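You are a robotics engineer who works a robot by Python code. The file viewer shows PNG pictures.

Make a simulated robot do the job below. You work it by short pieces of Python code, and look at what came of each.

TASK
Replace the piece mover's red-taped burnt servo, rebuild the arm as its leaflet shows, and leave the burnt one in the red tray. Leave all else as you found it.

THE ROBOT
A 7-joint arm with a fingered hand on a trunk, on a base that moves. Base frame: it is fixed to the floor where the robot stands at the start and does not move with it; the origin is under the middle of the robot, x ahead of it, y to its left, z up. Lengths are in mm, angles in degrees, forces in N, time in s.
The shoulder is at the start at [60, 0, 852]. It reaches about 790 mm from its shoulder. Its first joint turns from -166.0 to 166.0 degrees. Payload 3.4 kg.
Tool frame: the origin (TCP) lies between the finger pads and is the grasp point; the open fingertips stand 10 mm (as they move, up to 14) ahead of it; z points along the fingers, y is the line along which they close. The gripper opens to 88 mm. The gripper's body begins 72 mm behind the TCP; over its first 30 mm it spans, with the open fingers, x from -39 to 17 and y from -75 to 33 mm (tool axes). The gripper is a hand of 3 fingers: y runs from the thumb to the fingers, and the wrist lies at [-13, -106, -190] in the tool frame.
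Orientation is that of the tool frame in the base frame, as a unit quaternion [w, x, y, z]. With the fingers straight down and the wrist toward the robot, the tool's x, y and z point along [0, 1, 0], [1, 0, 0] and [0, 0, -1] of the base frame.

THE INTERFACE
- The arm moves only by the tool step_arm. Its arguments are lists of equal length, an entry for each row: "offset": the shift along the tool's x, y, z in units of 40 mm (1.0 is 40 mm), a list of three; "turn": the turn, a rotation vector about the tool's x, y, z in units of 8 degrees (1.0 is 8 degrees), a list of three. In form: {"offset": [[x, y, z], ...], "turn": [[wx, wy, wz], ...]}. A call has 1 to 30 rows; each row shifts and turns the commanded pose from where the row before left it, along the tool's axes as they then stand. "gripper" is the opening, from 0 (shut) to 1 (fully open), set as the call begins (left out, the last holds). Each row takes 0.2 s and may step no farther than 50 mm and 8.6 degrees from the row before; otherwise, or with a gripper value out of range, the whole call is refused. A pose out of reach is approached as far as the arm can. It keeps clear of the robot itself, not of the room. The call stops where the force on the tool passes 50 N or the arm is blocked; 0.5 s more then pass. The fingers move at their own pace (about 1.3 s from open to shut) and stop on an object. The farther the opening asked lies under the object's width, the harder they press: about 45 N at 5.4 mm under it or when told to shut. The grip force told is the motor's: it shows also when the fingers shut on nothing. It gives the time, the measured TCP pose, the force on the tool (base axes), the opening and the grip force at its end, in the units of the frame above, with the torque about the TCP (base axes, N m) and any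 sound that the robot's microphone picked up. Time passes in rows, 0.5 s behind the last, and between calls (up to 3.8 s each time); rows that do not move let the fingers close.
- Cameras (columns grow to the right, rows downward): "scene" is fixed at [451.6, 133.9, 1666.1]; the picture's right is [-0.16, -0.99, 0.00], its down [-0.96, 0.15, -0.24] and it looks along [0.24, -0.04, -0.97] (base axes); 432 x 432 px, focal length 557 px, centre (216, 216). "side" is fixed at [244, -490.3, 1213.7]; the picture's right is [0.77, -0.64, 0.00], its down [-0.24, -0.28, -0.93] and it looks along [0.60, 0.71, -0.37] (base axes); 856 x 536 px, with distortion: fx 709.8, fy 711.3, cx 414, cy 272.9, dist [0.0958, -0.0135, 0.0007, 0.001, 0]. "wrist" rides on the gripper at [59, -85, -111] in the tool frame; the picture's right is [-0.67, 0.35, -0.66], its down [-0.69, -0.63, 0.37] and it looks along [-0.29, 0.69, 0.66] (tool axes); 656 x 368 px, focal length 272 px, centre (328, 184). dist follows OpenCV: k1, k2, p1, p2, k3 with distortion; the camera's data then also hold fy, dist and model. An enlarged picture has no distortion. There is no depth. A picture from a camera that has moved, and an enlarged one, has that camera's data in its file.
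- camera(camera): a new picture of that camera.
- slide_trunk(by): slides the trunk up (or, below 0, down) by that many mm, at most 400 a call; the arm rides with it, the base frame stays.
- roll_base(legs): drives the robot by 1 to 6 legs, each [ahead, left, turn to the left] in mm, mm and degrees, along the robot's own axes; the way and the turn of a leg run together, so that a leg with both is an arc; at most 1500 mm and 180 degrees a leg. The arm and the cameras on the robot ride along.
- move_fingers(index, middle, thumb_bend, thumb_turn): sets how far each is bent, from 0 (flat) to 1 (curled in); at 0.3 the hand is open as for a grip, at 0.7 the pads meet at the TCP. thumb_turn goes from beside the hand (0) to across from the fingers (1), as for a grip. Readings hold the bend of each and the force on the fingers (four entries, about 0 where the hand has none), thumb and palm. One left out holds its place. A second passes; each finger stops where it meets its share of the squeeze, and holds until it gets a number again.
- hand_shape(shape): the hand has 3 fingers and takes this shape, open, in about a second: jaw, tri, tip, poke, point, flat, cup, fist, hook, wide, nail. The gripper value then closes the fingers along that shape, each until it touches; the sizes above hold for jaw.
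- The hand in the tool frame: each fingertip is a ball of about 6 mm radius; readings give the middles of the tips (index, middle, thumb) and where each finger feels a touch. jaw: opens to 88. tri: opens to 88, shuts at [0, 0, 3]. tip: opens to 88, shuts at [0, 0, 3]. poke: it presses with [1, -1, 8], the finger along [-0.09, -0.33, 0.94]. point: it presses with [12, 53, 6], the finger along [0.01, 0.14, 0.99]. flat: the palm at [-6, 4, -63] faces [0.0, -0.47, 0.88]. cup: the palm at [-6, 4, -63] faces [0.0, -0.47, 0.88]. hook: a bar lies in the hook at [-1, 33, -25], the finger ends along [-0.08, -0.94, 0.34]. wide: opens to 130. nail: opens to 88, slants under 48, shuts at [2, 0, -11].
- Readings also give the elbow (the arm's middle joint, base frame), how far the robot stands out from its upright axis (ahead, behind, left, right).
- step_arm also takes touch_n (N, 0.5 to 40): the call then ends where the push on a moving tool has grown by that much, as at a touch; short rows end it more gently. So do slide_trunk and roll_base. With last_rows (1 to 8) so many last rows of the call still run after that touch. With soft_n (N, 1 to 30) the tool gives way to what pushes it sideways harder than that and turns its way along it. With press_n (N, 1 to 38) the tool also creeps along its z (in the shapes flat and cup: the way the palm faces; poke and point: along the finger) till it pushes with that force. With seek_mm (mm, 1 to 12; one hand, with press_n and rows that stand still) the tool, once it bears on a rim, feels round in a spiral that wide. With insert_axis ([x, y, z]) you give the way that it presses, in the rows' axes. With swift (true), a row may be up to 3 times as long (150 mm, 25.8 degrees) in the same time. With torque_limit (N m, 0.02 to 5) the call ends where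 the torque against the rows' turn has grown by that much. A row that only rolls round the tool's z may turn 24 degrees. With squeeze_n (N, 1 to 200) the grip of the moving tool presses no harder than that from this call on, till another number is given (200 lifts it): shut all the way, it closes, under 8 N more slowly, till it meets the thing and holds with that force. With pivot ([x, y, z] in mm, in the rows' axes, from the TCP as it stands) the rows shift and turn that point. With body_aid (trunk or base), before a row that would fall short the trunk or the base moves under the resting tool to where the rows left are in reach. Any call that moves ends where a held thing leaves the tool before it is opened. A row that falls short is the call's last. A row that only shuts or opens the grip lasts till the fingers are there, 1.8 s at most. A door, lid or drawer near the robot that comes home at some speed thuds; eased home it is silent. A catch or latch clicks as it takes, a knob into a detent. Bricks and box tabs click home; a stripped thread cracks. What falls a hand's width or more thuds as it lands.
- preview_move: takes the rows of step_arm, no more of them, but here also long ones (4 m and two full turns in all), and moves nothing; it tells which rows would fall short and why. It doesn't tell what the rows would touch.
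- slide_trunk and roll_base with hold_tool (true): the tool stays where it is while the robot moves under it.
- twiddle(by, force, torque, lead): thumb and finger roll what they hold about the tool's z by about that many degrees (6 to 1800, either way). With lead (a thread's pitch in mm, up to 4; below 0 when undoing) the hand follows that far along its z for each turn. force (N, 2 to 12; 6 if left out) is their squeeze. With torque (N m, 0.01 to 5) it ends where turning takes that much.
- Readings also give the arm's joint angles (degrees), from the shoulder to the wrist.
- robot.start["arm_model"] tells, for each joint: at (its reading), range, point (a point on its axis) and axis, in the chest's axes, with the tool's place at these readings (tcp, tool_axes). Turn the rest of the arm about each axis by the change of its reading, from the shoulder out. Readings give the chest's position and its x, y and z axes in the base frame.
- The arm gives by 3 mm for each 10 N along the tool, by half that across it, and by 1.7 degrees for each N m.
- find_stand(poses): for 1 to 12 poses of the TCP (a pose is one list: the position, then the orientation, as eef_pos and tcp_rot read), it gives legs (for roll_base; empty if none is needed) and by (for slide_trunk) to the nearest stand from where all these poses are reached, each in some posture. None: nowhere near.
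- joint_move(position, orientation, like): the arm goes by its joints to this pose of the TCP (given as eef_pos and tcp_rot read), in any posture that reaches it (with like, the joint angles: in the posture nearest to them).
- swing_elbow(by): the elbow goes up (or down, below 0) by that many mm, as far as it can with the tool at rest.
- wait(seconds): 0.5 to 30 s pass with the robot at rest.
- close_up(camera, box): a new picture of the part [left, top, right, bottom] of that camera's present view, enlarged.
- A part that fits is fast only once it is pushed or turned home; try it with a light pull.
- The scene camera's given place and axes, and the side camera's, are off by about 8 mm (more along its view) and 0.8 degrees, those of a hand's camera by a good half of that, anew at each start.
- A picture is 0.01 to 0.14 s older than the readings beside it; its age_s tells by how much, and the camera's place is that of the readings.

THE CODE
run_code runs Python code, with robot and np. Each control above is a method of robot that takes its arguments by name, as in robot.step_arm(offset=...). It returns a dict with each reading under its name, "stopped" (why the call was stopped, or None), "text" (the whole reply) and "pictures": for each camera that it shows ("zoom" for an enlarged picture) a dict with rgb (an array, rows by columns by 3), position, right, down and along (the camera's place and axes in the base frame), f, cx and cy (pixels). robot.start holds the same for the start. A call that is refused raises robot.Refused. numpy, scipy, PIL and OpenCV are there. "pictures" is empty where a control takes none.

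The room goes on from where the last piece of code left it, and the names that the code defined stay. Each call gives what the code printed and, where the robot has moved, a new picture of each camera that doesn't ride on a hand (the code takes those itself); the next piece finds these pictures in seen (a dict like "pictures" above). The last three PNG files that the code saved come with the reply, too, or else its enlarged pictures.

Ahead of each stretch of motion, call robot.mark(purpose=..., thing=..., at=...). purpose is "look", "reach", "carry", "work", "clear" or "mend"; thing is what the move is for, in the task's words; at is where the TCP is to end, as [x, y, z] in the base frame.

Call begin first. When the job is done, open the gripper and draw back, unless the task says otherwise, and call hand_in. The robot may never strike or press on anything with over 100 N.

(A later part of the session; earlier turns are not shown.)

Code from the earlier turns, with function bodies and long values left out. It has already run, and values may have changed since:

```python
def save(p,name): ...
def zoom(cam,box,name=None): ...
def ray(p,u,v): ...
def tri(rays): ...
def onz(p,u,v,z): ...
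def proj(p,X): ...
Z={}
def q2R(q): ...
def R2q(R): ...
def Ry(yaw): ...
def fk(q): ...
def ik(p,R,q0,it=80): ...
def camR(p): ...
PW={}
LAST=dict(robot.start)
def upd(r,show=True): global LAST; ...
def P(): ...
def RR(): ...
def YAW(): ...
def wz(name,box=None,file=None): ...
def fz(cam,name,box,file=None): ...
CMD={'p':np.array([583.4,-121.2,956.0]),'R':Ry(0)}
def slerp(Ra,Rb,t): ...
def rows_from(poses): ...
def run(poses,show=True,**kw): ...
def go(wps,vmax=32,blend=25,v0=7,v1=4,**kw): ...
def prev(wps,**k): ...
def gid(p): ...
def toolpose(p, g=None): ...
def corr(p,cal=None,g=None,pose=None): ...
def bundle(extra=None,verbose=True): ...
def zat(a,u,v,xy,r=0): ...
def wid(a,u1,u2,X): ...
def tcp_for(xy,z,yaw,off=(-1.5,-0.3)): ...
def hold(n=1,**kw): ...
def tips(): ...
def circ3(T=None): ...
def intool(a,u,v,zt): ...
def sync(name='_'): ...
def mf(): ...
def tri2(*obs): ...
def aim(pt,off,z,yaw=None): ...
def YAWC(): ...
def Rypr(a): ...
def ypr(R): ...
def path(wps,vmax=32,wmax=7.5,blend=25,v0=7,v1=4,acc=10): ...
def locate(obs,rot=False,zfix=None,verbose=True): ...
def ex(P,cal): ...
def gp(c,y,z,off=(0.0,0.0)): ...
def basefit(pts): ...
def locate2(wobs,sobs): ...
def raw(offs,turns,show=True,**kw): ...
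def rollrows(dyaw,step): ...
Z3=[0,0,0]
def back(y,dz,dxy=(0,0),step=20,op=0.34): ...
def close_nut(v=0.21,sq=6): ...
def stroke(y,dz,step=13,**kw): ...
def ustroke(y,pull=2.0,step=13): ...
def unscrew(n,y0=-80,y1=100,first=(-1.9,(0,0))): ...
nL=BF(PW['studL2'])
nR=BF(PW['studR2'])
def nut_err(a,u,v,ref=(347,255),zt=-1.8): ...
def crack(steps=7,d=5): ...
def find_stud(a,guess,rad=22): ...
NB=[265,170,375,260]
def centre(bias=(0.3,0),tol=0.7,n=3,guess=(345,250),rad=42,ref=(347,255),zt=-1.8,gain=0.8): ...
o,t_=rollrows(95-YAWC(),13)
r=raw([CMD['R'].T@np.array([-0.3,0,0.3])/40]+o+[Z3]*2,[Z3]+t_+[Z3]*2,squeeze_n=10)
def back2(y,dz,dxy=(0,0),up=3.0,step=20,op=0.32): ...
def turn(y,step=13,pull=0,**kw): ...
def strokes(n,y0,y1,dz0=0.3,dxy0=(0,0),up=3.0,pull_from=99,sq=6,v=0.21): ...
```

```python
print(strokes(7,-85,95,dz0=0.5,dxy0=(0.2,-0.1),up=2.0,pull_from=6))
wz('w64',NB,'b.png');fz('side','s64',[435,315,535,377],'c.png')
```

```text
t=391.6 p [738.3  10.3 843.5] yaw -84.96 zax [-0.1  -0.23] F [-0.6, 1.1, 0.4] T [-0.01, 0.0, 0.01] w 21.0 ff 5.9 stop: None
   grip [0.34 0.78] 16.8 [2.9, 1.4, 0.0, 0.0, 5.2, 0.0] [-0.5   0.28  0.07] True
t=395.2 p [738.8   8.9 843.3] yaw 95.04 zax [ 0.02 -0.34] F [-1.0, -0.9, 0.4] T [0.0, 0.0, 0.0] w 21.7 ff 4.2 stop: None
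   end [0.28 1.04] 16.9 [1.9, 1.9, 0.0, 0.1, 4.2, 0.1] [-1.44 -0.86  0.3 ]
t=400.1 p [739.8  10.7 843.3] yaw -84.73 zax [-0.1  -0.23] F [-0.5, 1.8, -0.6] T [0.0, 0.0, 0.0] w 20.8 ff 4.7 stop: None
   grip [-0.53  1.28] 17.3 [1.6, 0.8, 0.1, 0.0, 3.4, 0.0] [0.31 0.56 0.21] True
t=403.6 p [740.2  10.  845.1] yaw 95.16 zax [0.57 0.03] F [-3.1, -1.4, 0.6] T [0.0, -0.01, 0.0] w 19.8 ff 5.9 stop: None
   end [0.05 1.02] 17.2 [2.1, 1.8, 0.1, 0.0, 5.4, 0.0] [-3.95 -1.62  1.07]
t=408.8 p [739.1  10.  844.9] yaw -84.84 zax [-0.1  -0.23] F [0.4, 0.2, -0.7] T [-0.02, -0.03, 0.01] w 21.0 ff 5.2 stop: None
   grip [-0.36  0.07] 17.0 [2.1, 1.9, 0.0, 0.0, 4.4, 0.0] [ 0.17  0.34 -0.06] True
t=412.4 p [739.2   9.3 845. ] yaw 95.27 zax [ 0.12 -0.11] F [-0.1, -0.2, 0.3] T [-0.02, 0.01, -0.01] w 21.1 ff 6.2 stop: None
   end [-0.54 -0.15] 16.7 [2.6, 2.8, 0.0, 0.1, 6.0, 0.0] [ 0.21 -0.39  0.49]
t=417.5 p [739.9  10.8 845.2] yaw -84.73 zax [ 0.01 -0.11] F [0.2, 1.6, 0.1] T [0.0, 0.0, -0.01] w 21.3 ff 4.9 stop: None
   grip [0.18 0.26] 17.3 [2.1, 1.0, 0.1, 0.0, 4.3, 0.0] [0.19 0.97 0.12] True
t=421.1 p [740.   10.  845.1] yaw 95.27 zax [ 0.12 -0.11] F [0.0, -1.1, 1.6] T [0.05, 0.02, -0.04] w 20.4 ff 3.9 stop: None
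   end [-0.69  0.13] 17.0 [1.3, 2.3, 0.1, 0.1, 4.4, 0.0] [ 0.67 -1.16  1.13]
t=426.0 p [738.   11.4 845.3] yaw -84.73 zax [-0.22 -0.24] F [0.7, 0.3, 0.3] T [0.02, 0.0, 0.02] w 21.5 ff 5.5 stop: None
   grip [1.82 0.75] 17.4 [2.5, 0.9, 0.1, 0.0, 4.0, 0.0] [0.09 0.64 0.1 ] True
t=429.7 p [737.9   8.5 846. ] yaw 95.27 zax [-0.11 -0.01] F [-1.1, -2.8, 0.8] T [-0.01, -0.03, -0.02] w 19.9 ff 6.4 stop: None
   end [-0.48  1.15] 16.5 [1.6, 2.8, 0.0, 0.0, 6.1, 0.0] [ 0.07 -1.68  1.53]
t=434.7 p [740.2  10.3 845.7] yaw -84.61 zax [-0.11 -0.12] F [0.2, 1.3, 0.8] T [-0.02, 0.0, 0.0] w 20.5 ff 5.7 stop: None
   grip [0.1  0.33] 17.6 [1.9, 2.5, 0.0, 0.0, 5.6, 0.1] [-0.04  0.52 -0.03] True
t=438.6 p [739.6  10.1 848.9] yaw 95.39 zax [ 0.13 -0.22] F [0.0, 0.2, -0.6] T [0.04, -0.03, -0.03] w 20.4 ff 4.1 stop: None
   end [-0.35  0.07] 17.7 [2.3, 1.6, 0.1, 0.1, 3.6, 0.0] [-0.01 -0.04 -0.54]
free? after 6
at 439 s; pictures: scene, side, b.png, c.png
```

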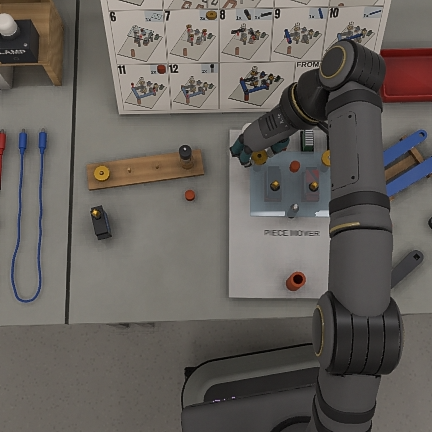

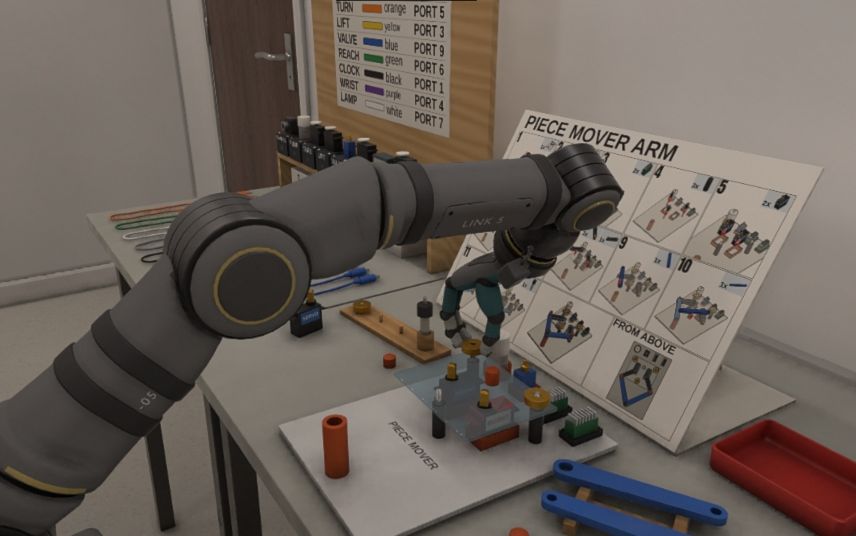

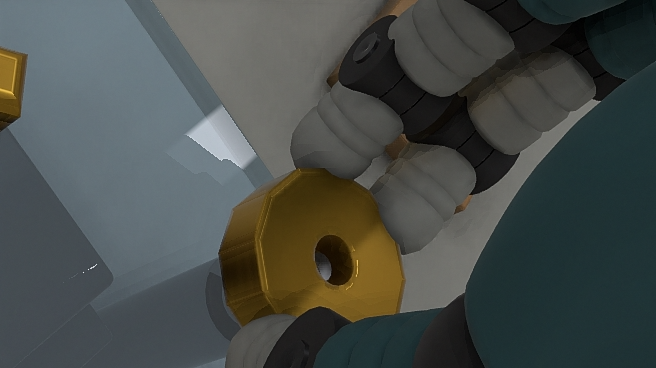

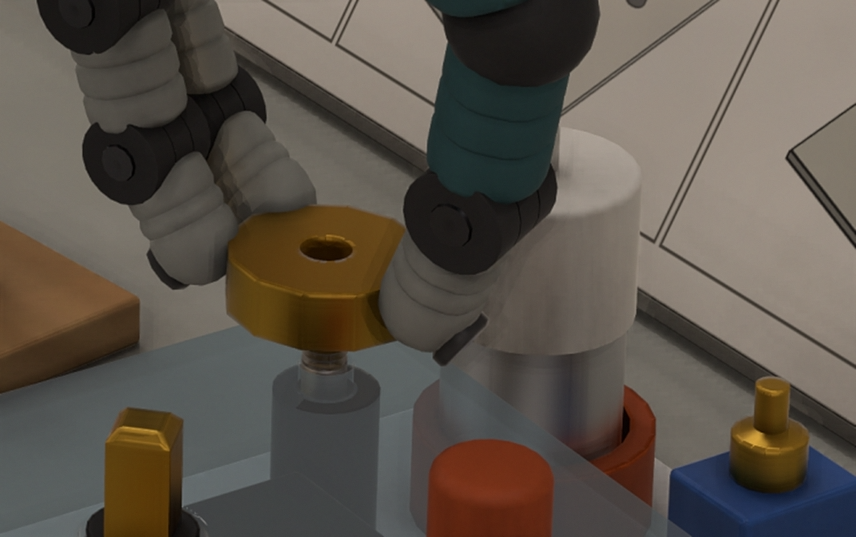

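```python
x,e=tri2(('w64',335,261),('s64',327,248));t,Rt=toolpose(Z['w64']);print(x,e,Rt.T@(x-t),nL)
noff=intool('w64',335,261,-0.3);print(noff)
CMD['p']=(t+np.r_[nL[:2]+0,x[2]]-Rt@noff)/2;CMD['R']=Rt;print(CMD['p'],t)
robot.mark(purpose='carry',thing='left rear thumb nut to a peg',at=[769,217,798])
c=CMD['p'].copy()
r=run([(c+[0,0,z],Ry(95)) for z in (2,6,12)],touch_n=3)
g=tcp_for(PW['peg2'],812,0,off=noff[:2])
wps=[(c+[-4,0,40],90),([735,150,888],25),([g[0]-4,g[1]-4,850],0),(g,0)]
go(wps,blend=30);tips()
wz('w65',[230,140,375,280],'a.png');fz('side','s65',[345,285,425,345],'b.png');print(toolpose(Z['w65'])[0],CMD['p'])
```

```text
[739.69  10.97 847.68] [0.6000412008854681, 0.6000412008855891] [-0.28  0.68  0.97] [740.52  10.88 843.71]
[ 0.49  0.37 -0.3 ]
[740.26  10.41 848.02] [739.47  10.27 848.65]
t=439.7 p [739.5  10.9 860.9] yaw 95.27 zax [-0.01  0.11] F [-0.1, -1.3, 0.7] T [-0.02, -0.02, -0.02] w 20.4 ff 4.0 stop: None
t=443.7 p [765.7 216.9 812.1] yaw 0.00 zax [-0.08  0.24] F [-0.1, 1.2, -0.7] T [-0.02, -0.05, -0.01] w 20.6 ff 3.9 stop: None
tips [[7.9, 15.7, 2.6], [-7.8, 16.1, 3.4], [0.0, -16.7, 2.5]] ff [2.2, 1.7, 0.0, 0.0, 3.4, 0.0]
[765.59 217.12 812.79] [768.73 216.62 812.  ]
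at 444 s; pictures: scene, side, a.png, b.png
```

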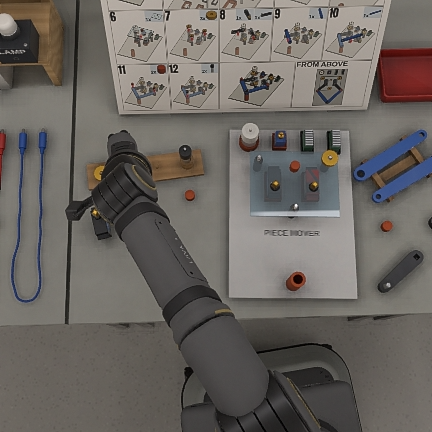

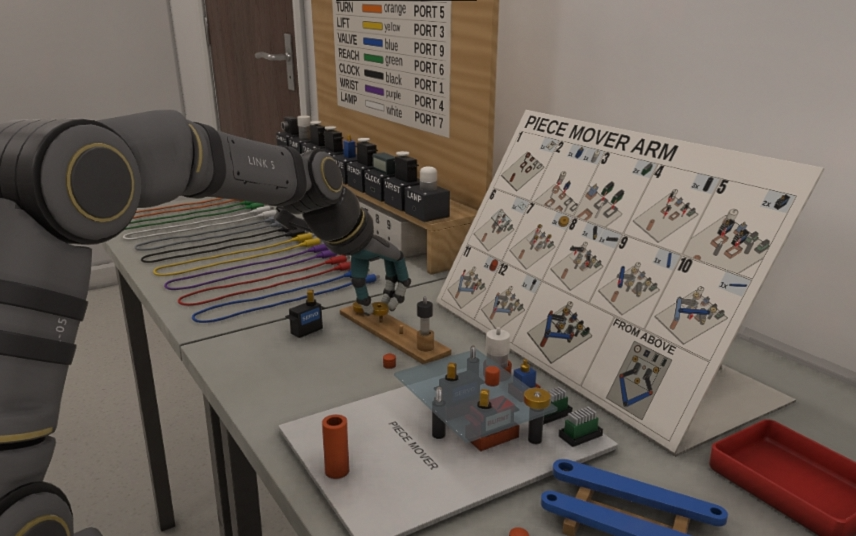

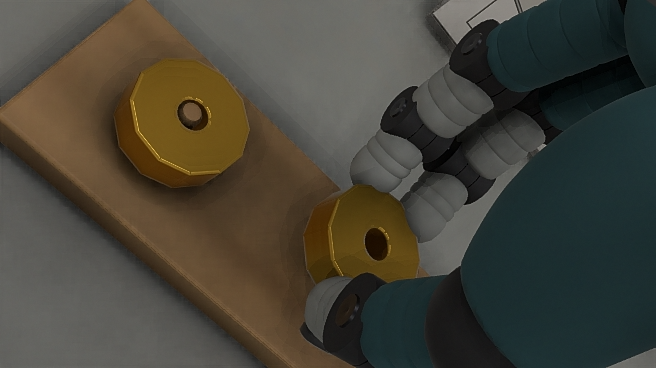

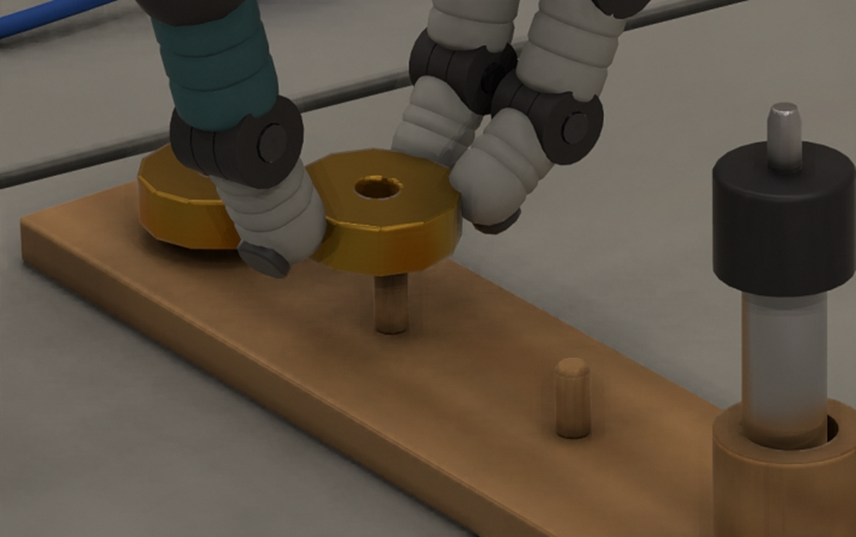

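```python
pg1=PW['peg1']+[-0.4,0.3,0];pg2=PW['peg2']+[-0.3,0.3,0]
t=locate([('w65',192,111,pg1)])
x,e=tri2(('w65',377,243.5),('s65',379,187));print(x,e,pg2,proj(corr(Z['s65']),pg2))
d=(pg2-x)[:2];print(d)
g=CMD['p']+np.r_[d,0]
r=run([(g+[0,0,-k],Ry(0)) for k in (0.5,2.5,4.5,6.5,8.5,10.5,12.5,14.5,16.5,18)],touch_n=2);tips()
wz('w66',[230,140,375,280],'a.png');fz('side','s66',[345,285,425,345],'b.png');print(toolpose(Z['w66'])[0],CMD['p'])
```

```text
located [766.08 217.75 812.89] corr [ 0.5   0.62  0.1   0.   -0.   -0.  ] res [-0.   -0.05]
[767.71 218.26 812.03] [0.004795306288615744, 0.00479530628859447] [768.8  217.41 799.7 ] [390.15 261.26]
[ 1.09 -0.84]
t=446.2 p [767.5 216.7 800.5] yaw 0.00 zax [-0.08  0.24] F [0.2, -0.7, -0.4] T [0.02, 0.03, 0.02] w 20.7 ff 4.2 stop: stopped in row 10: the force on the tool changed by as much as was asked; the commanded pose now lies on the row's line, as far along as the tool got
STOPPED stopped in row 10: the force on the tool changed by as much as was asked; the commanded pose now lies on the row's line, as far along as the tool got
tips [[7.9, 15.7, 2.6], [-7.8, 16.1, 3.4], [0.0, -16.7, 2.5]] ff [2.4, 1.7, 0.0, 0.0, 3.7, 0.0]
[768.02 216.21 800.26] [768.73 216.62 812.  ]
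at 446 s; pictures: scene, side, a.png, b.png
```

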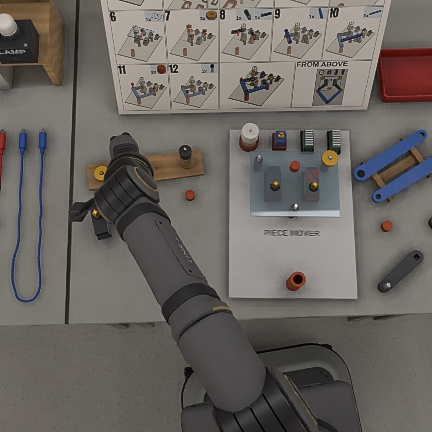

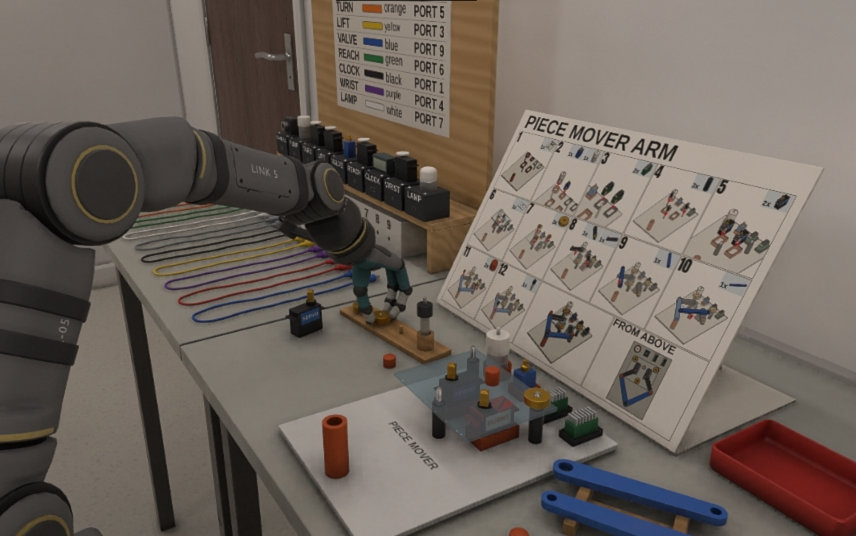

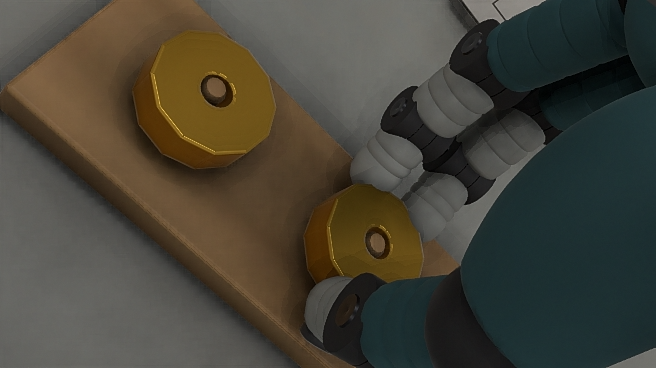

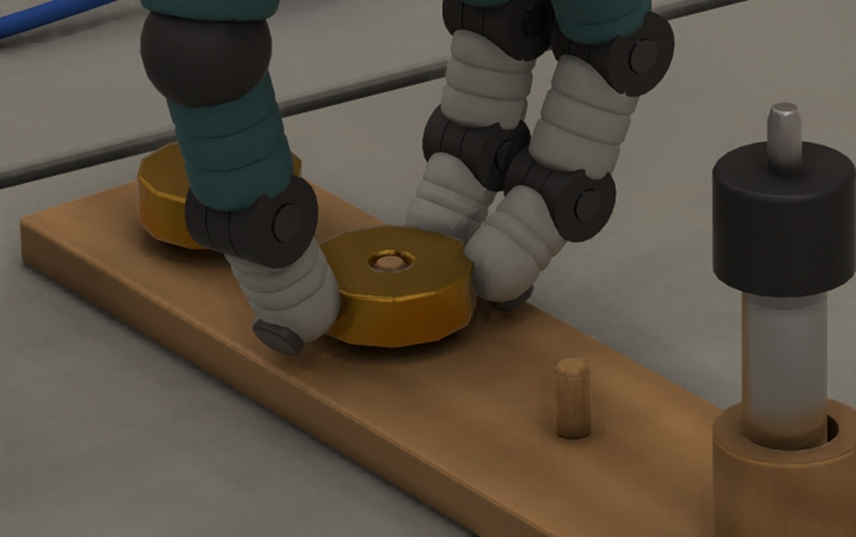

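```python
robot.mark(purpose='clear',thing='left rear thumb nut',at=[765,217,885])
t=sync('w66f');PEG2=t.copy()
hold(1,gripper=0.36)
robot.mark(purpose='reach',thing='right rear thumb nut',at=[float(nR[0]),float(nR[1]),842])
wps=[(t+[-8,0,90],-5),([nR[0]-2,nR[1]+25,886],-86),(gp(nR,-95,862),-95)]
prev(wps);go(wps,blend=25);tips()
wz('w67',[265,190,375,280],'b.png');print(toolpose(Z['w67'])[0],CMD['p']);fz('side','s67',[490,350,590,415],'c.png')
off,tr=rows_from([(gp(nR,0,842),Ry(y)) for y in np.arange(-87,100,8)]);print(robot.preview_move(offset=off,turn=tr)['text'])
```

```text
t=447.4 p [767.5 216.7 800.7] yaw 0.00 zax [-0.08  0.24] F [-0.3, -0.4, -0.8] T [-0.02, 0.0, 0.0] w 30.2 ff 0.0 stop: None
every row is in reach
fingertips at the last pose, as now bent (base frame): [[727.0, -119.0, 858.0], [712.0, -119.0, 857.0], [724.0, -76.0, 858.0]]
t=451.6 p [721.6 -98.9 861.3] yaw -95.04 zax [0.02 0.34] F [0.5, -0.1, 0.3] T [-0.01, 0.0, 0.02] w 30.8 ff 0.1 stop: None
tips [[6.5, 22.2, 3.4], [-8.2, 22.3, 4.1], [0.2, -20.7, 2.9]] ff [0.0, 0.0, 0.0, 0.0, 0.1, 0.0]
[722.5  -98.71 861.14] [721.68 -97.35 862.  ]
every row is in reach
fingertips at the last pose, as now bent (base frame): [[713.0, -77.0, 838.0], [728.0, -75.0, 837.0], [725.0, -120.0, 838.0]]
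at 452 s; pictures: scene, side, b.png, c.png
```

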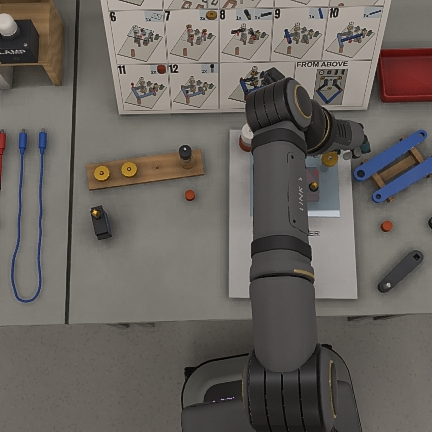

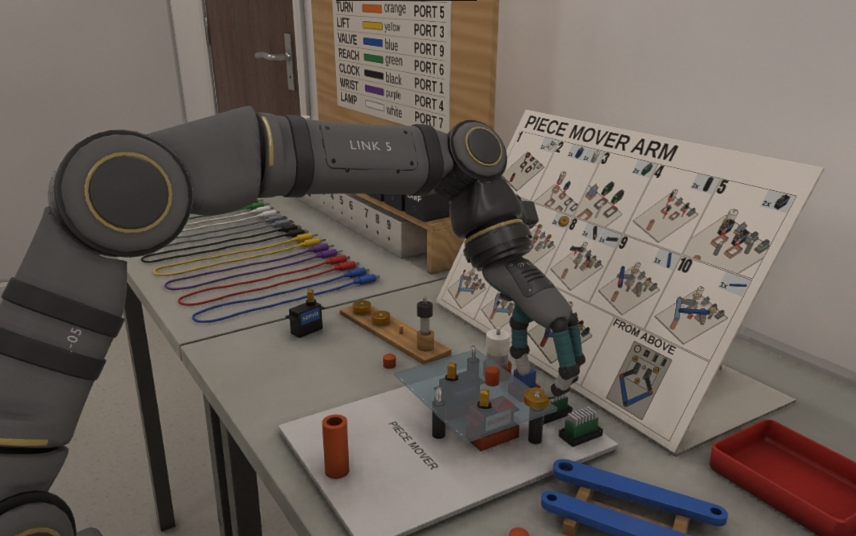

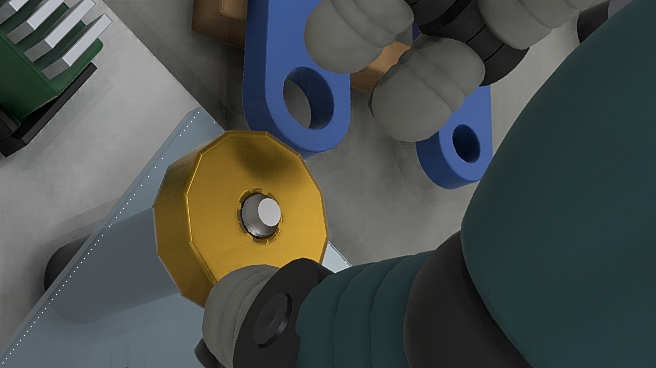

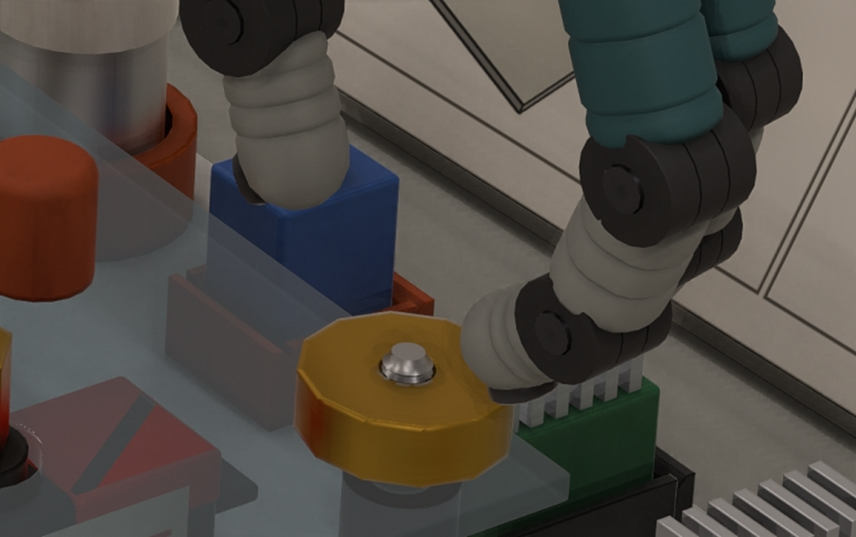

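```python
T=LAST['fingertips']
t=locate2([('w67',269,212,nR)],[('s67',294,153,T[2]),('s67',512,342,T[1])])
CMD['p']=t.copy();CMD['R']=toolpose(Z['w67'])[1]
go([(gp(nR,-95,841.6,off=(0.1,1.2)),-95)],vmax=8,v0=4,v1=2)
ok=centre(gain=0.8,rad=30);save(Z['wc'],'a.png');print(ok)
if ok:
    robot.mark(purpose='work',thing='unscrew the right rear thumb nut',at=[float(nR[0]),float(nR[1]),846])
    r=raw([Z3]*6,[Z3]*6,gripper=0.165,squeeze_n=20);tips();print(circ3(),mf())
    if abs(circ3()[0][0])<2.2:
        r=raw([Z3]*5,[[0,0,-a/8] for a in (8,14,12,0,0)]);tips();print(circ3(),mf())
wz('w68',NB,'b.png');fz('side','s68',[490,360,590,425],'c.png');print(find_stud('w68',(345,255),35))
```

```text
located [723.58 -95.81 861.26] [1.09 2.9  0.11] [-0.24  0.77  0.24  0.74 -1.77  0.46]
t=452.7 p [720.  -98.7 841.2] yaw -94.93 zax [-0.12 -0.11] F [0.5, -0.6, 0.3] T [-0.01, 0.01, -0.04] w 30.8 ff 0.2 stop: None
   stud (348, 251) [-0.18  0.6   0.  ]
True
t=454.6 p [719.5 -98.5 841.2] yaw -94.93 zax [-0.23 -0.1 ] F [-1.4, 0.9, -0.2] T [-0.01, 0.0, 0.04] w 18.6 ff 14.2 stop: None
tips [[7.7, 14.9, 3.2], [-6.7, 14.1, 3.1], [-1.2, -15.7, 1.9]] ff [5.3, 6.8, 0.0, 0.1, 12.2, 0.0]
(array([1.3 , 0.17]), np.float64(16.06339700189266)) [-0.79  0.52  0.07]
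t=456.2 p [719.3 -99.  840.8] yaw -61.04 zax [-0.02 -0.36] F [-4.0, -1.0, 0.0] T [0.01, 0.02, -0.16] w 17.0 ff 20.4 stop: None
tips [[7.7, 14.9, 3.2], [-7.5, 13.0, 3.2], [4.9, -14.9, 1.4]] ff [9.0, 16.6, 0.1, 0.0, 21.0, 0.1]
(array([1.79, 0.42]), np.float64(15.635935785263587)) [-4.16 -0.33 -0.04]
(340, 235)
at 456 s; pictures: scene, side, a.png, b.png, c.png
```

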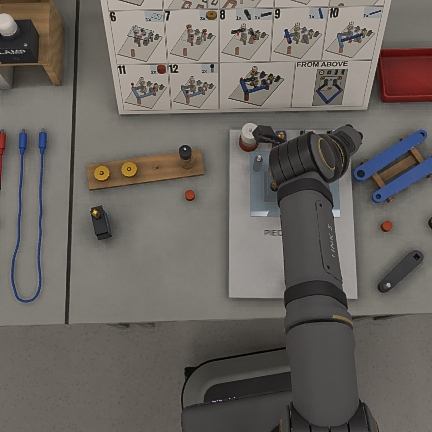

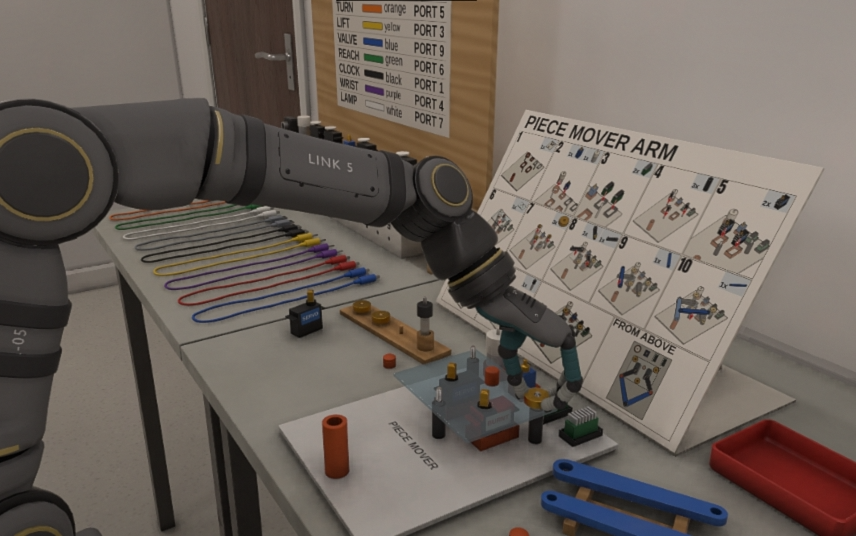

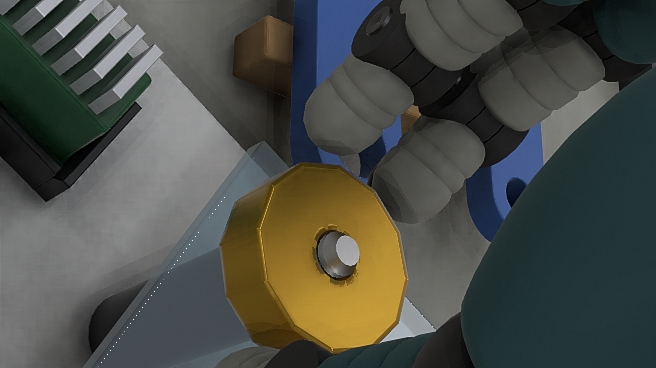

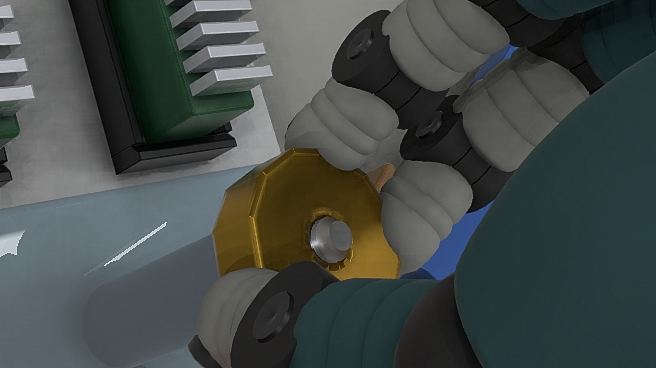

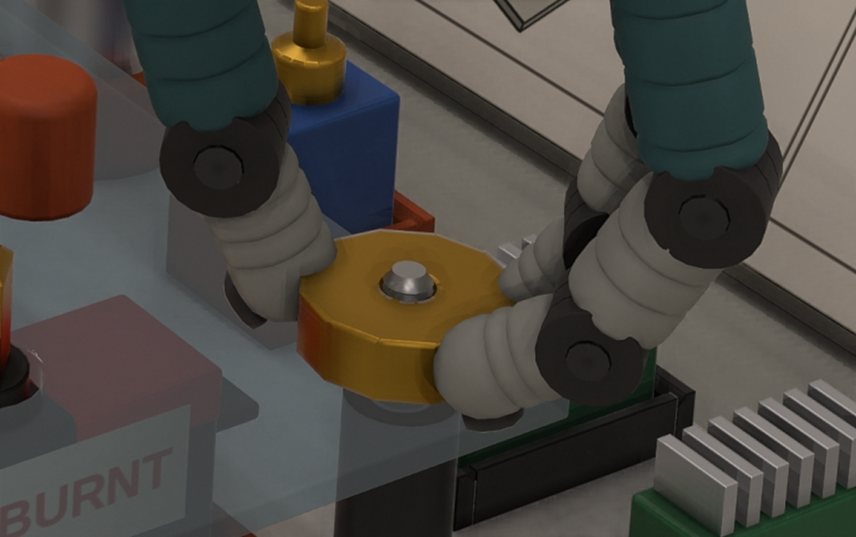

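```python
sh=CMD['R'].T@np.array([0.6,0.1,0])/40
r=raw([sh]+[Z3]*4,[[0,0,-a/8] for a in (6,9,7,0,0)]);tips();print(circ3(),mf())
if np.linalg.norm(mf())<5.5 and abs(r['torque'][2])<0.135 and abs(LAST['fingertips'][2][0])<4:
    r=raw([Z3]*5,[[0,0,-a/8] for a in (6,12,12,0,0)],squeeze_n=12);tips();print(circ3(),mf())
    if np.linalg.norm(mf())<5 and abs(r['torque'][2])<0.125:
        turn(85,squeeze_n=10)
wz('w68',NB,'b.png');fz('side','s68',[490,360,590,425],'c.png');print(find_stud('w68',(345,255),35))
```

```text
t=457.5 p [720.6 -98.  840.8] yaw -38.66 zax [ 0.3  -0.36] F [-2.8, 0.6, -0.7] T [-0.04, 0.01, -0.09] w 17.1 ff 20.1 stop: None
tips [[8.1, 14.2, 2.4], [-6.7, 14.0, 2.7], [-2.6, -16.1, 2.1]] ff [7.2, 13.1, 0.0, 0.0, 17.5, 0.1]
(array([ 0.89, -0.29]), np.float64(16.18694299376549)) [-2.09  1.57 -0.2 ]
t=458.7 p [720.2 -98.5 840.7] yaw -9.08 zax [ 0.04 -0.57] F [-2.0, -0.7, -0.4] T [0.0, -0.02, -0.04] w 18.6 ff 12.1 stop: None
tips [[7.7, 14.5, 3.0], [-8.6, 14.5, 3.4], [-1.4, -16.3, 2.4]] ff [3.7, 8.5, 0.1, 0.0, 10.1, 0.1]
(array([-0.45,  0.16]), np.float64(16.491022476306604)) [-1.37 -1.01  0.23]
t=461.0 p [720.7 -98.3 841. ] yaw 85.07 zax [ 0.09 -0.46] F [0.8, -0.5, 0.0] T [0.0, 0.0, -0.05] w 19.7 ff 7.0 stop: None
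   end [-0.6  -0.24] 16.8 [2.4, 5.6, 0.1, 0.1, 6.5, 0.0] [ 1.03 -0.83  0.6 ]
(346, 251)
at 461 s; pictures: scene, side, b.png, c.png
```

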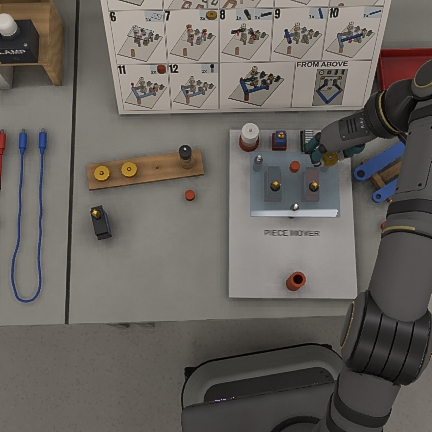

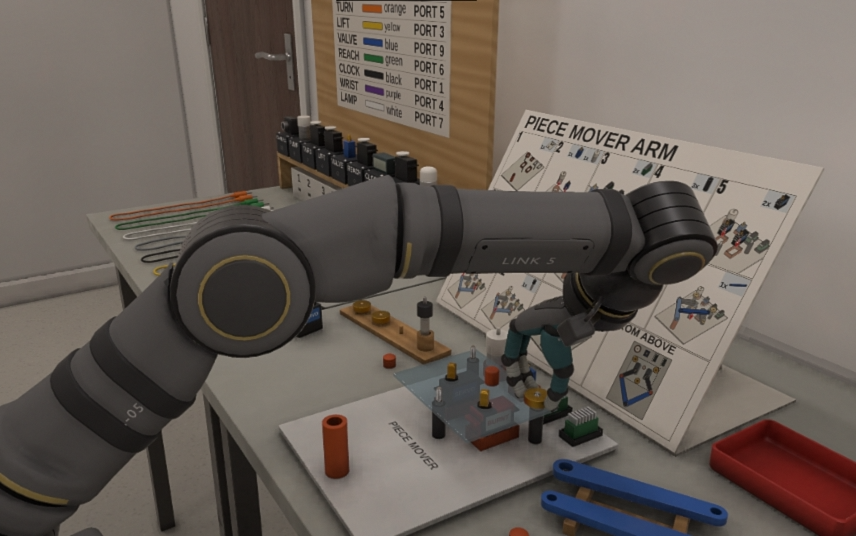

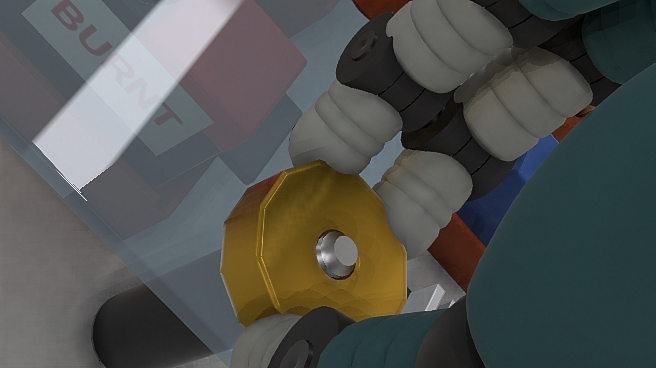

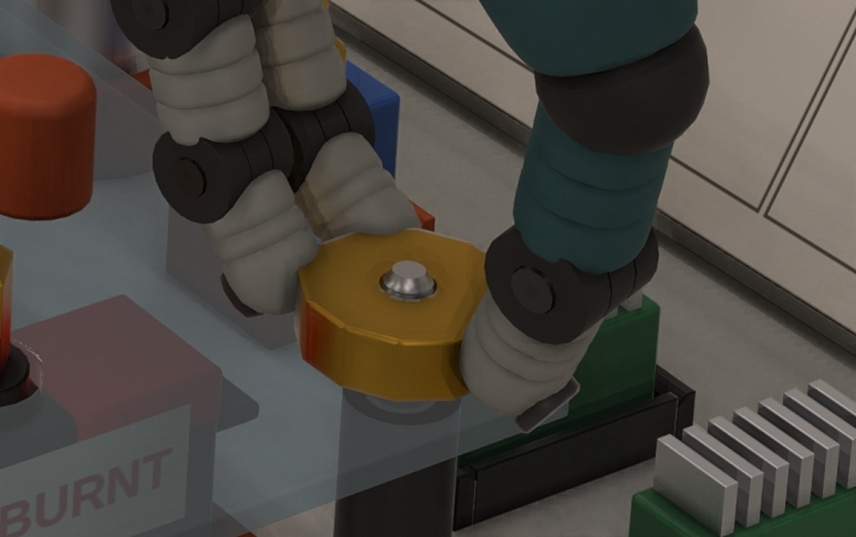

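```python
def back2(y,dz,dxy=(0,0),up=3.0,step=20,op=0.32):
    o,t=rollrows(y-YAWC(),step)
    if up==0: return raw([Z3,CMD['R'].T@np.r_[dxy,dz]/40]+o+[Z3],[Z3,Z3]+t+[Z3],gripper=op,show=False)
    sh=CMD['R'].T@np.r_[dxy,up]/40
    return raw([Z3,sh]+o+[[0,0,(up-dz)/40],Z3],[Z3,Z3]+t+[Z3,Z3],gripper=op,show=False)
res_=strokes(9,-95,85,dz0=0.6,dxy0=(0.1,-0.1),up=0,pull_from=8);print(res_)
wz('w69',NB,'b.png');fz('side','s69',[490,355,590,420],'c.png')
```

```text
t=466.2 p [720.4 -97.8 840.8] yaw -94.82 zax [ 0.22 -0.24] F [-0.5, 3.0, -0.5] T [0.03, 0.03, 0.0] w 21.6 ff 5.3 stop: None
   grip [0.09 0.45] 16.6 [1.1, 1.9, 0.1, 0.1, 4.6, 0.0] [-0.16  0.54  0.02] True
t=469.9 p [722.7 -99.4 842.2] yaw 85.18 zax [ 0.22 -0.12] F [-1.8, -1.4, 0.8] T [0.02, -0.02, -0.02] w 21.1 ff 5.5 stop: None
   end [0.09 0.45] 16.6 [2.5, 2.9, 0.0, 0.1, 5.2, 0.0] [-2.05 -1.63  0.58]
t=474.8 p [720.1 -98.7 842.1] yaw -94.81 zax [-0.25 -0.45] F [-0.6, 1.1, -0.2] T [-0.02, -0.01, 0.0] w 21.0 ff 6.4 stop: None
   grip [-0.09  0.51] 17.2 [1.1, 2.7, 0.0, 0.0, 5.2, 0.1] [-0.15  0.69 -0.11] True
t=478.3 p [721.3 -98.1 842.2] yaw 85.41 zax [ 0.21 -0.58] F [-1.6, 0.7, 0.4] T [-0.02, -0.01, -0.04] w 20.2 ff 4.6 stop: None
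   end [-0.09  0.88] 16.9 [1.2, 3.0, 0.0, 0.1, 4.3, 0.0] [-1.49 -0.23  0.43]
t=483.4 p [720.9 -97.7 842.6] yaw -94.81 zax [-0.01 -0.23] F [0.1, 1.0, -0.2] T [-0.02, 0.02, -0.01] w 21.4 ff 6.2 stop: None
   grip [0.47 0.33] 17.1 [1.5, 2.7, 0.0, 0.1, 5.3, 0.1] [ 0.01  0.41 -0.08] True
t=486.8 p [719.9 -99.1 843.2] yaw 85.41 zax [-0.01 -0.34] F [0.3, -1.2, 0.3] T [0.03, 0.0, -0.06] w 21.4 ff 5.9 stop: None
   end [0.47 0.26] 17.2 [1.6, 3.3, 0.0, 0.1, 5.2, 0.1] [ 0.13 -0.82  0.47]
t=491.6 p [719.5 -97.2 844.1] yaw -94.81 zax [-0.12 -0.22] F [-0.7, -0.9, -0.3] T [0.0, 0.02, 0.0] w 19.7 ff 5.9 stop: None
   grip [-0.51  0.17] 17.2 [3.0, 3.1, 0.0, 0.1, 5.6, 0.0] [0.05 0.2  0.28] True
t=495.2 p [721.9 -97.7 844.5] yaw 85.30 zax [-0.13 -0.34] F [0.8, 0.7, 2.3] T [0.01, -0.01, -0.05] w 20.2 ff 4.3 stop: None
   end [ 0.39 -0.04] 17.0 [3.3, 2.4, 0.0, 0.0, 4.4, 0.0] [0.53 0.31 1.46]
t=500.3 p [720.4 -96.7 843. ] yaw -94.82 zax [ 0.1  -0.23] F [-0.3, 0.6, -0.7] T [-0.01, 0.02, 0.01] w 18.2 ff 4.0 stop: None
   grip [-0.87  0.55] 17.0 [2.2, 2.4, 0.0, 0.1, 4.7, 0.1] [-0.21  0.33 -0.15] True
t=504.1 p [720.6 -98.6 845.4] yaw 85.30 zax [ 0.33 -0.24] F [-1.4, -1.5, -0.3] T [0.04, -0.02, -0.06] w 20.3 ff 3.6 stop: None
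   end [2.43 0.71] 17.6 [2.0, 2.7, 0.0, 0.1, 4.2, 0.0] [-1.58 -0.66 -0.01]
t=509.0 p [721.2 -98.3 843.9] yaw -94.70 zax [-0.01 -0.34] F [-0.3, 0.6, 0.6] T [-0.02, 0.03, 0.0] w 21.1 ff 5.9 stop: None
   grip [-0.65  0.76] 17.1 [2.4, 2.0, 0.0, 0.0, 5.3, 0.0] [-0.12  0.96 -0.08] True
t=512.5 p [722.6 -98.9 844.8] yaw 85.53 zax [ 0.34 -0.01] F [-0.5, -0.7, 0.0] T [0.0, -0.01, -0.04] w 21.1 ff 6.0 stop: None
   end [-0.65  0.76] 17.1 [2.1, 3.6, 0.0, 0.1, 5.1, 0.1] [ 0.1  -0.43  0.01]
t=517.4 p [720.7 -97.4 844.6] yaw -94.36 zax [ 0.22 -0.35] F [-0.2, 0.5, 0.7] T [0.0, -0.02, 0.01] w 20.6 ff 5.9 stop: None
   grip [0.37 1.1 ] 16.4 [1.5, 2.5, 0.1, 0.0, 4.5, 0.0] [-0.57  0.42 -0.07] True
t=521.1 p [721.2 -99.7 845.3] yaw 85.30 zax [ 0.11 -0.23] F [-0.3, -0.1, 0.0] T [0.0, -0.01, -0.06] w 19.8 ff 6.3 stop: None
   end [0.38 0.84] 16.6 [1.5, 3.7, 0.1, 0.0, 5.5, 0.1] [-0.9   0.13  0.26]
t=526.2 p [719.9 -96.4 845.6] yaw -94.47 zax [ 0.11 -0.23] F [0.0, 0.4, -0.1] T [0.04, -0.01, 0.01] w 23.0 ff 4.4 stop: None
   grip [0.08 1.44] 17.0 [0.9, 1.3, 0.0, 0.0, 3.1, 0.0] [0.   0.36 0.18] True
t=530.1 p [720.8 -99.1 847.8] yaw 85.53 zax [ 0.11 -0.  ] F [-0.4, -1.5, -1.4] T [-0.02, 0.02, 0.01] w 21.9 ff 6.1 stop: None
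   end [-0.9   1.22] 16.8 [1.8, 2.5, 0.1, 0.1, 5.2, 0.1] [-0.64 -1.32 -0.07]
free? after 8
at 530 s; pictures: scene, side, b.png, c.png
```

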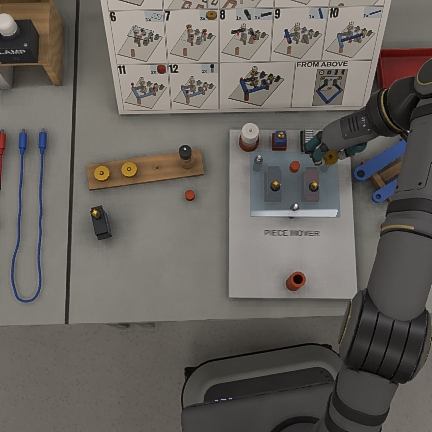

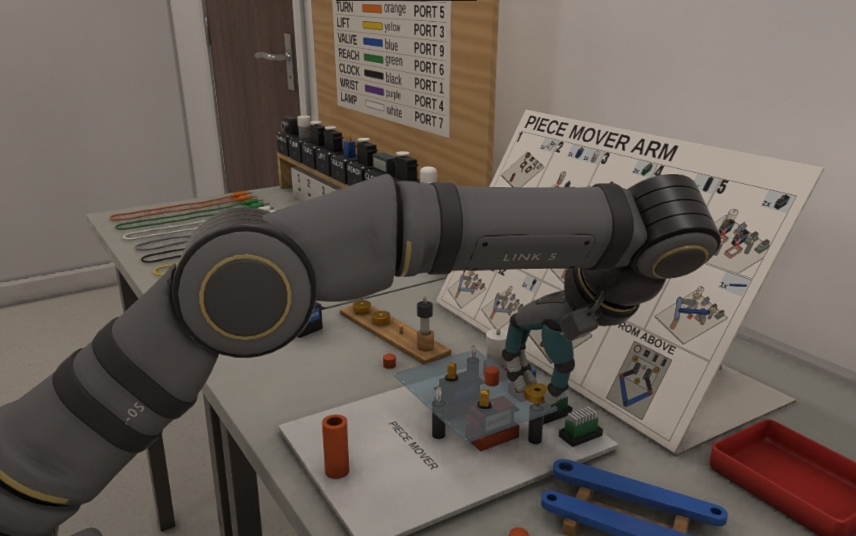

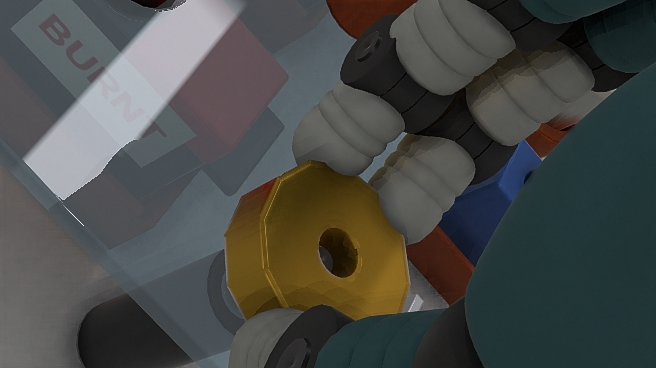

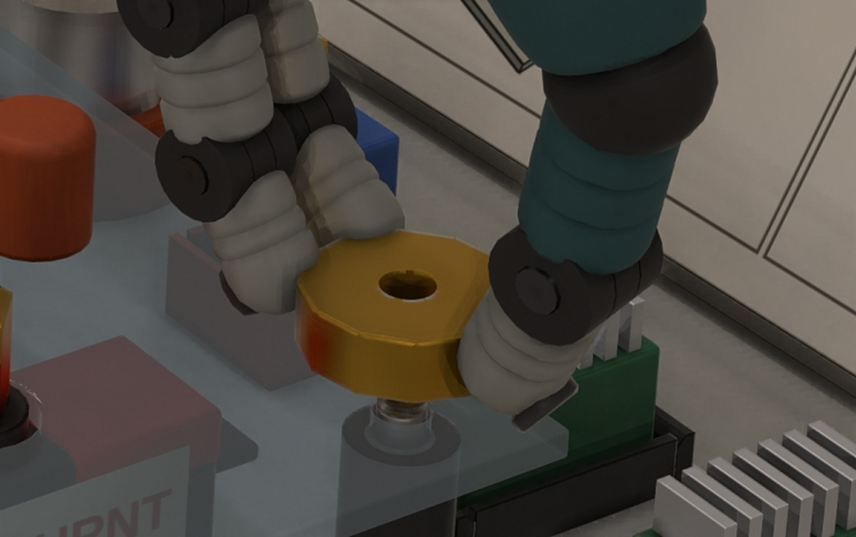

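```python
x,e=tri2(('w69',338.5,252),('s69',408,286));t,Rt=toolpose(Z['w69']);print(x,e,Rt.T@(x-t),nR)
noff=intool('w69',338.5,252,-0.5);print(noff)
CMD['p']=t.copy();CMD['R']=Rt
robot.mark(purpose='carry',thing='right rear thumb nut to a peg',at=[768,172,799])
c=CMD['p'].copy()
r=run([(c+[0,0,z],Ry(85.3)) for z in (2,6,12)],touch_n=3)
if not r['stopped']:
    pg3=PW['peg3']+[-0.1,0.1,0]
    g=tcp_for(pg3,812,0,off=noff[:2])
    wps=[(c+[-4,0,40],80),([728,120,888],20),([g[0]-4,g[1]+2,872],0),(g,0)]
    go(wps,blend=26);tips()
    wz('w70',[230,140,375,280],'a.png');fz('side','s70',[360,295,440,355],'b.png');print(toolpose(Z['w70'])[0],CMD['p'])
```

```text
[719.66 -98.48 848.5 ] [0.28396734711163946, 0.28396734711172983] [ 0.91  0.97 -1.01] [721.68 -97.35 843.71]
[ 0.71  1.69 -0.5 ]
t=531.2 p [721.6 -97.8 858.9] yaw 85.53 zax [ 0.11 -0.12] F [0.0, -0.2, -0.4] T [0.04, 0.0, 0.03] w 21.6 ff 6.0 stop: None
t=535.2 p [766.8 172.7 811.6] yaw 0.32 zax [-0.32 -0.16] F [0.5, 0.2, -0.2] T [0.02, -0.02, -0.01] w 21.2 ff 4.2 stop: None
tips [[8.2, 15.8, 3.7], [-7.6, 17.1, 2.6], [0.6, -15.8, 2.5]] ff [1.4, 2.0, 0.1, 0.0, 3.5, 0.0]
[766.38 173.11 811.68] [766.38 171.72 812.  ]
at 535 s; pictures: scene, side, a.png, b.png
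```

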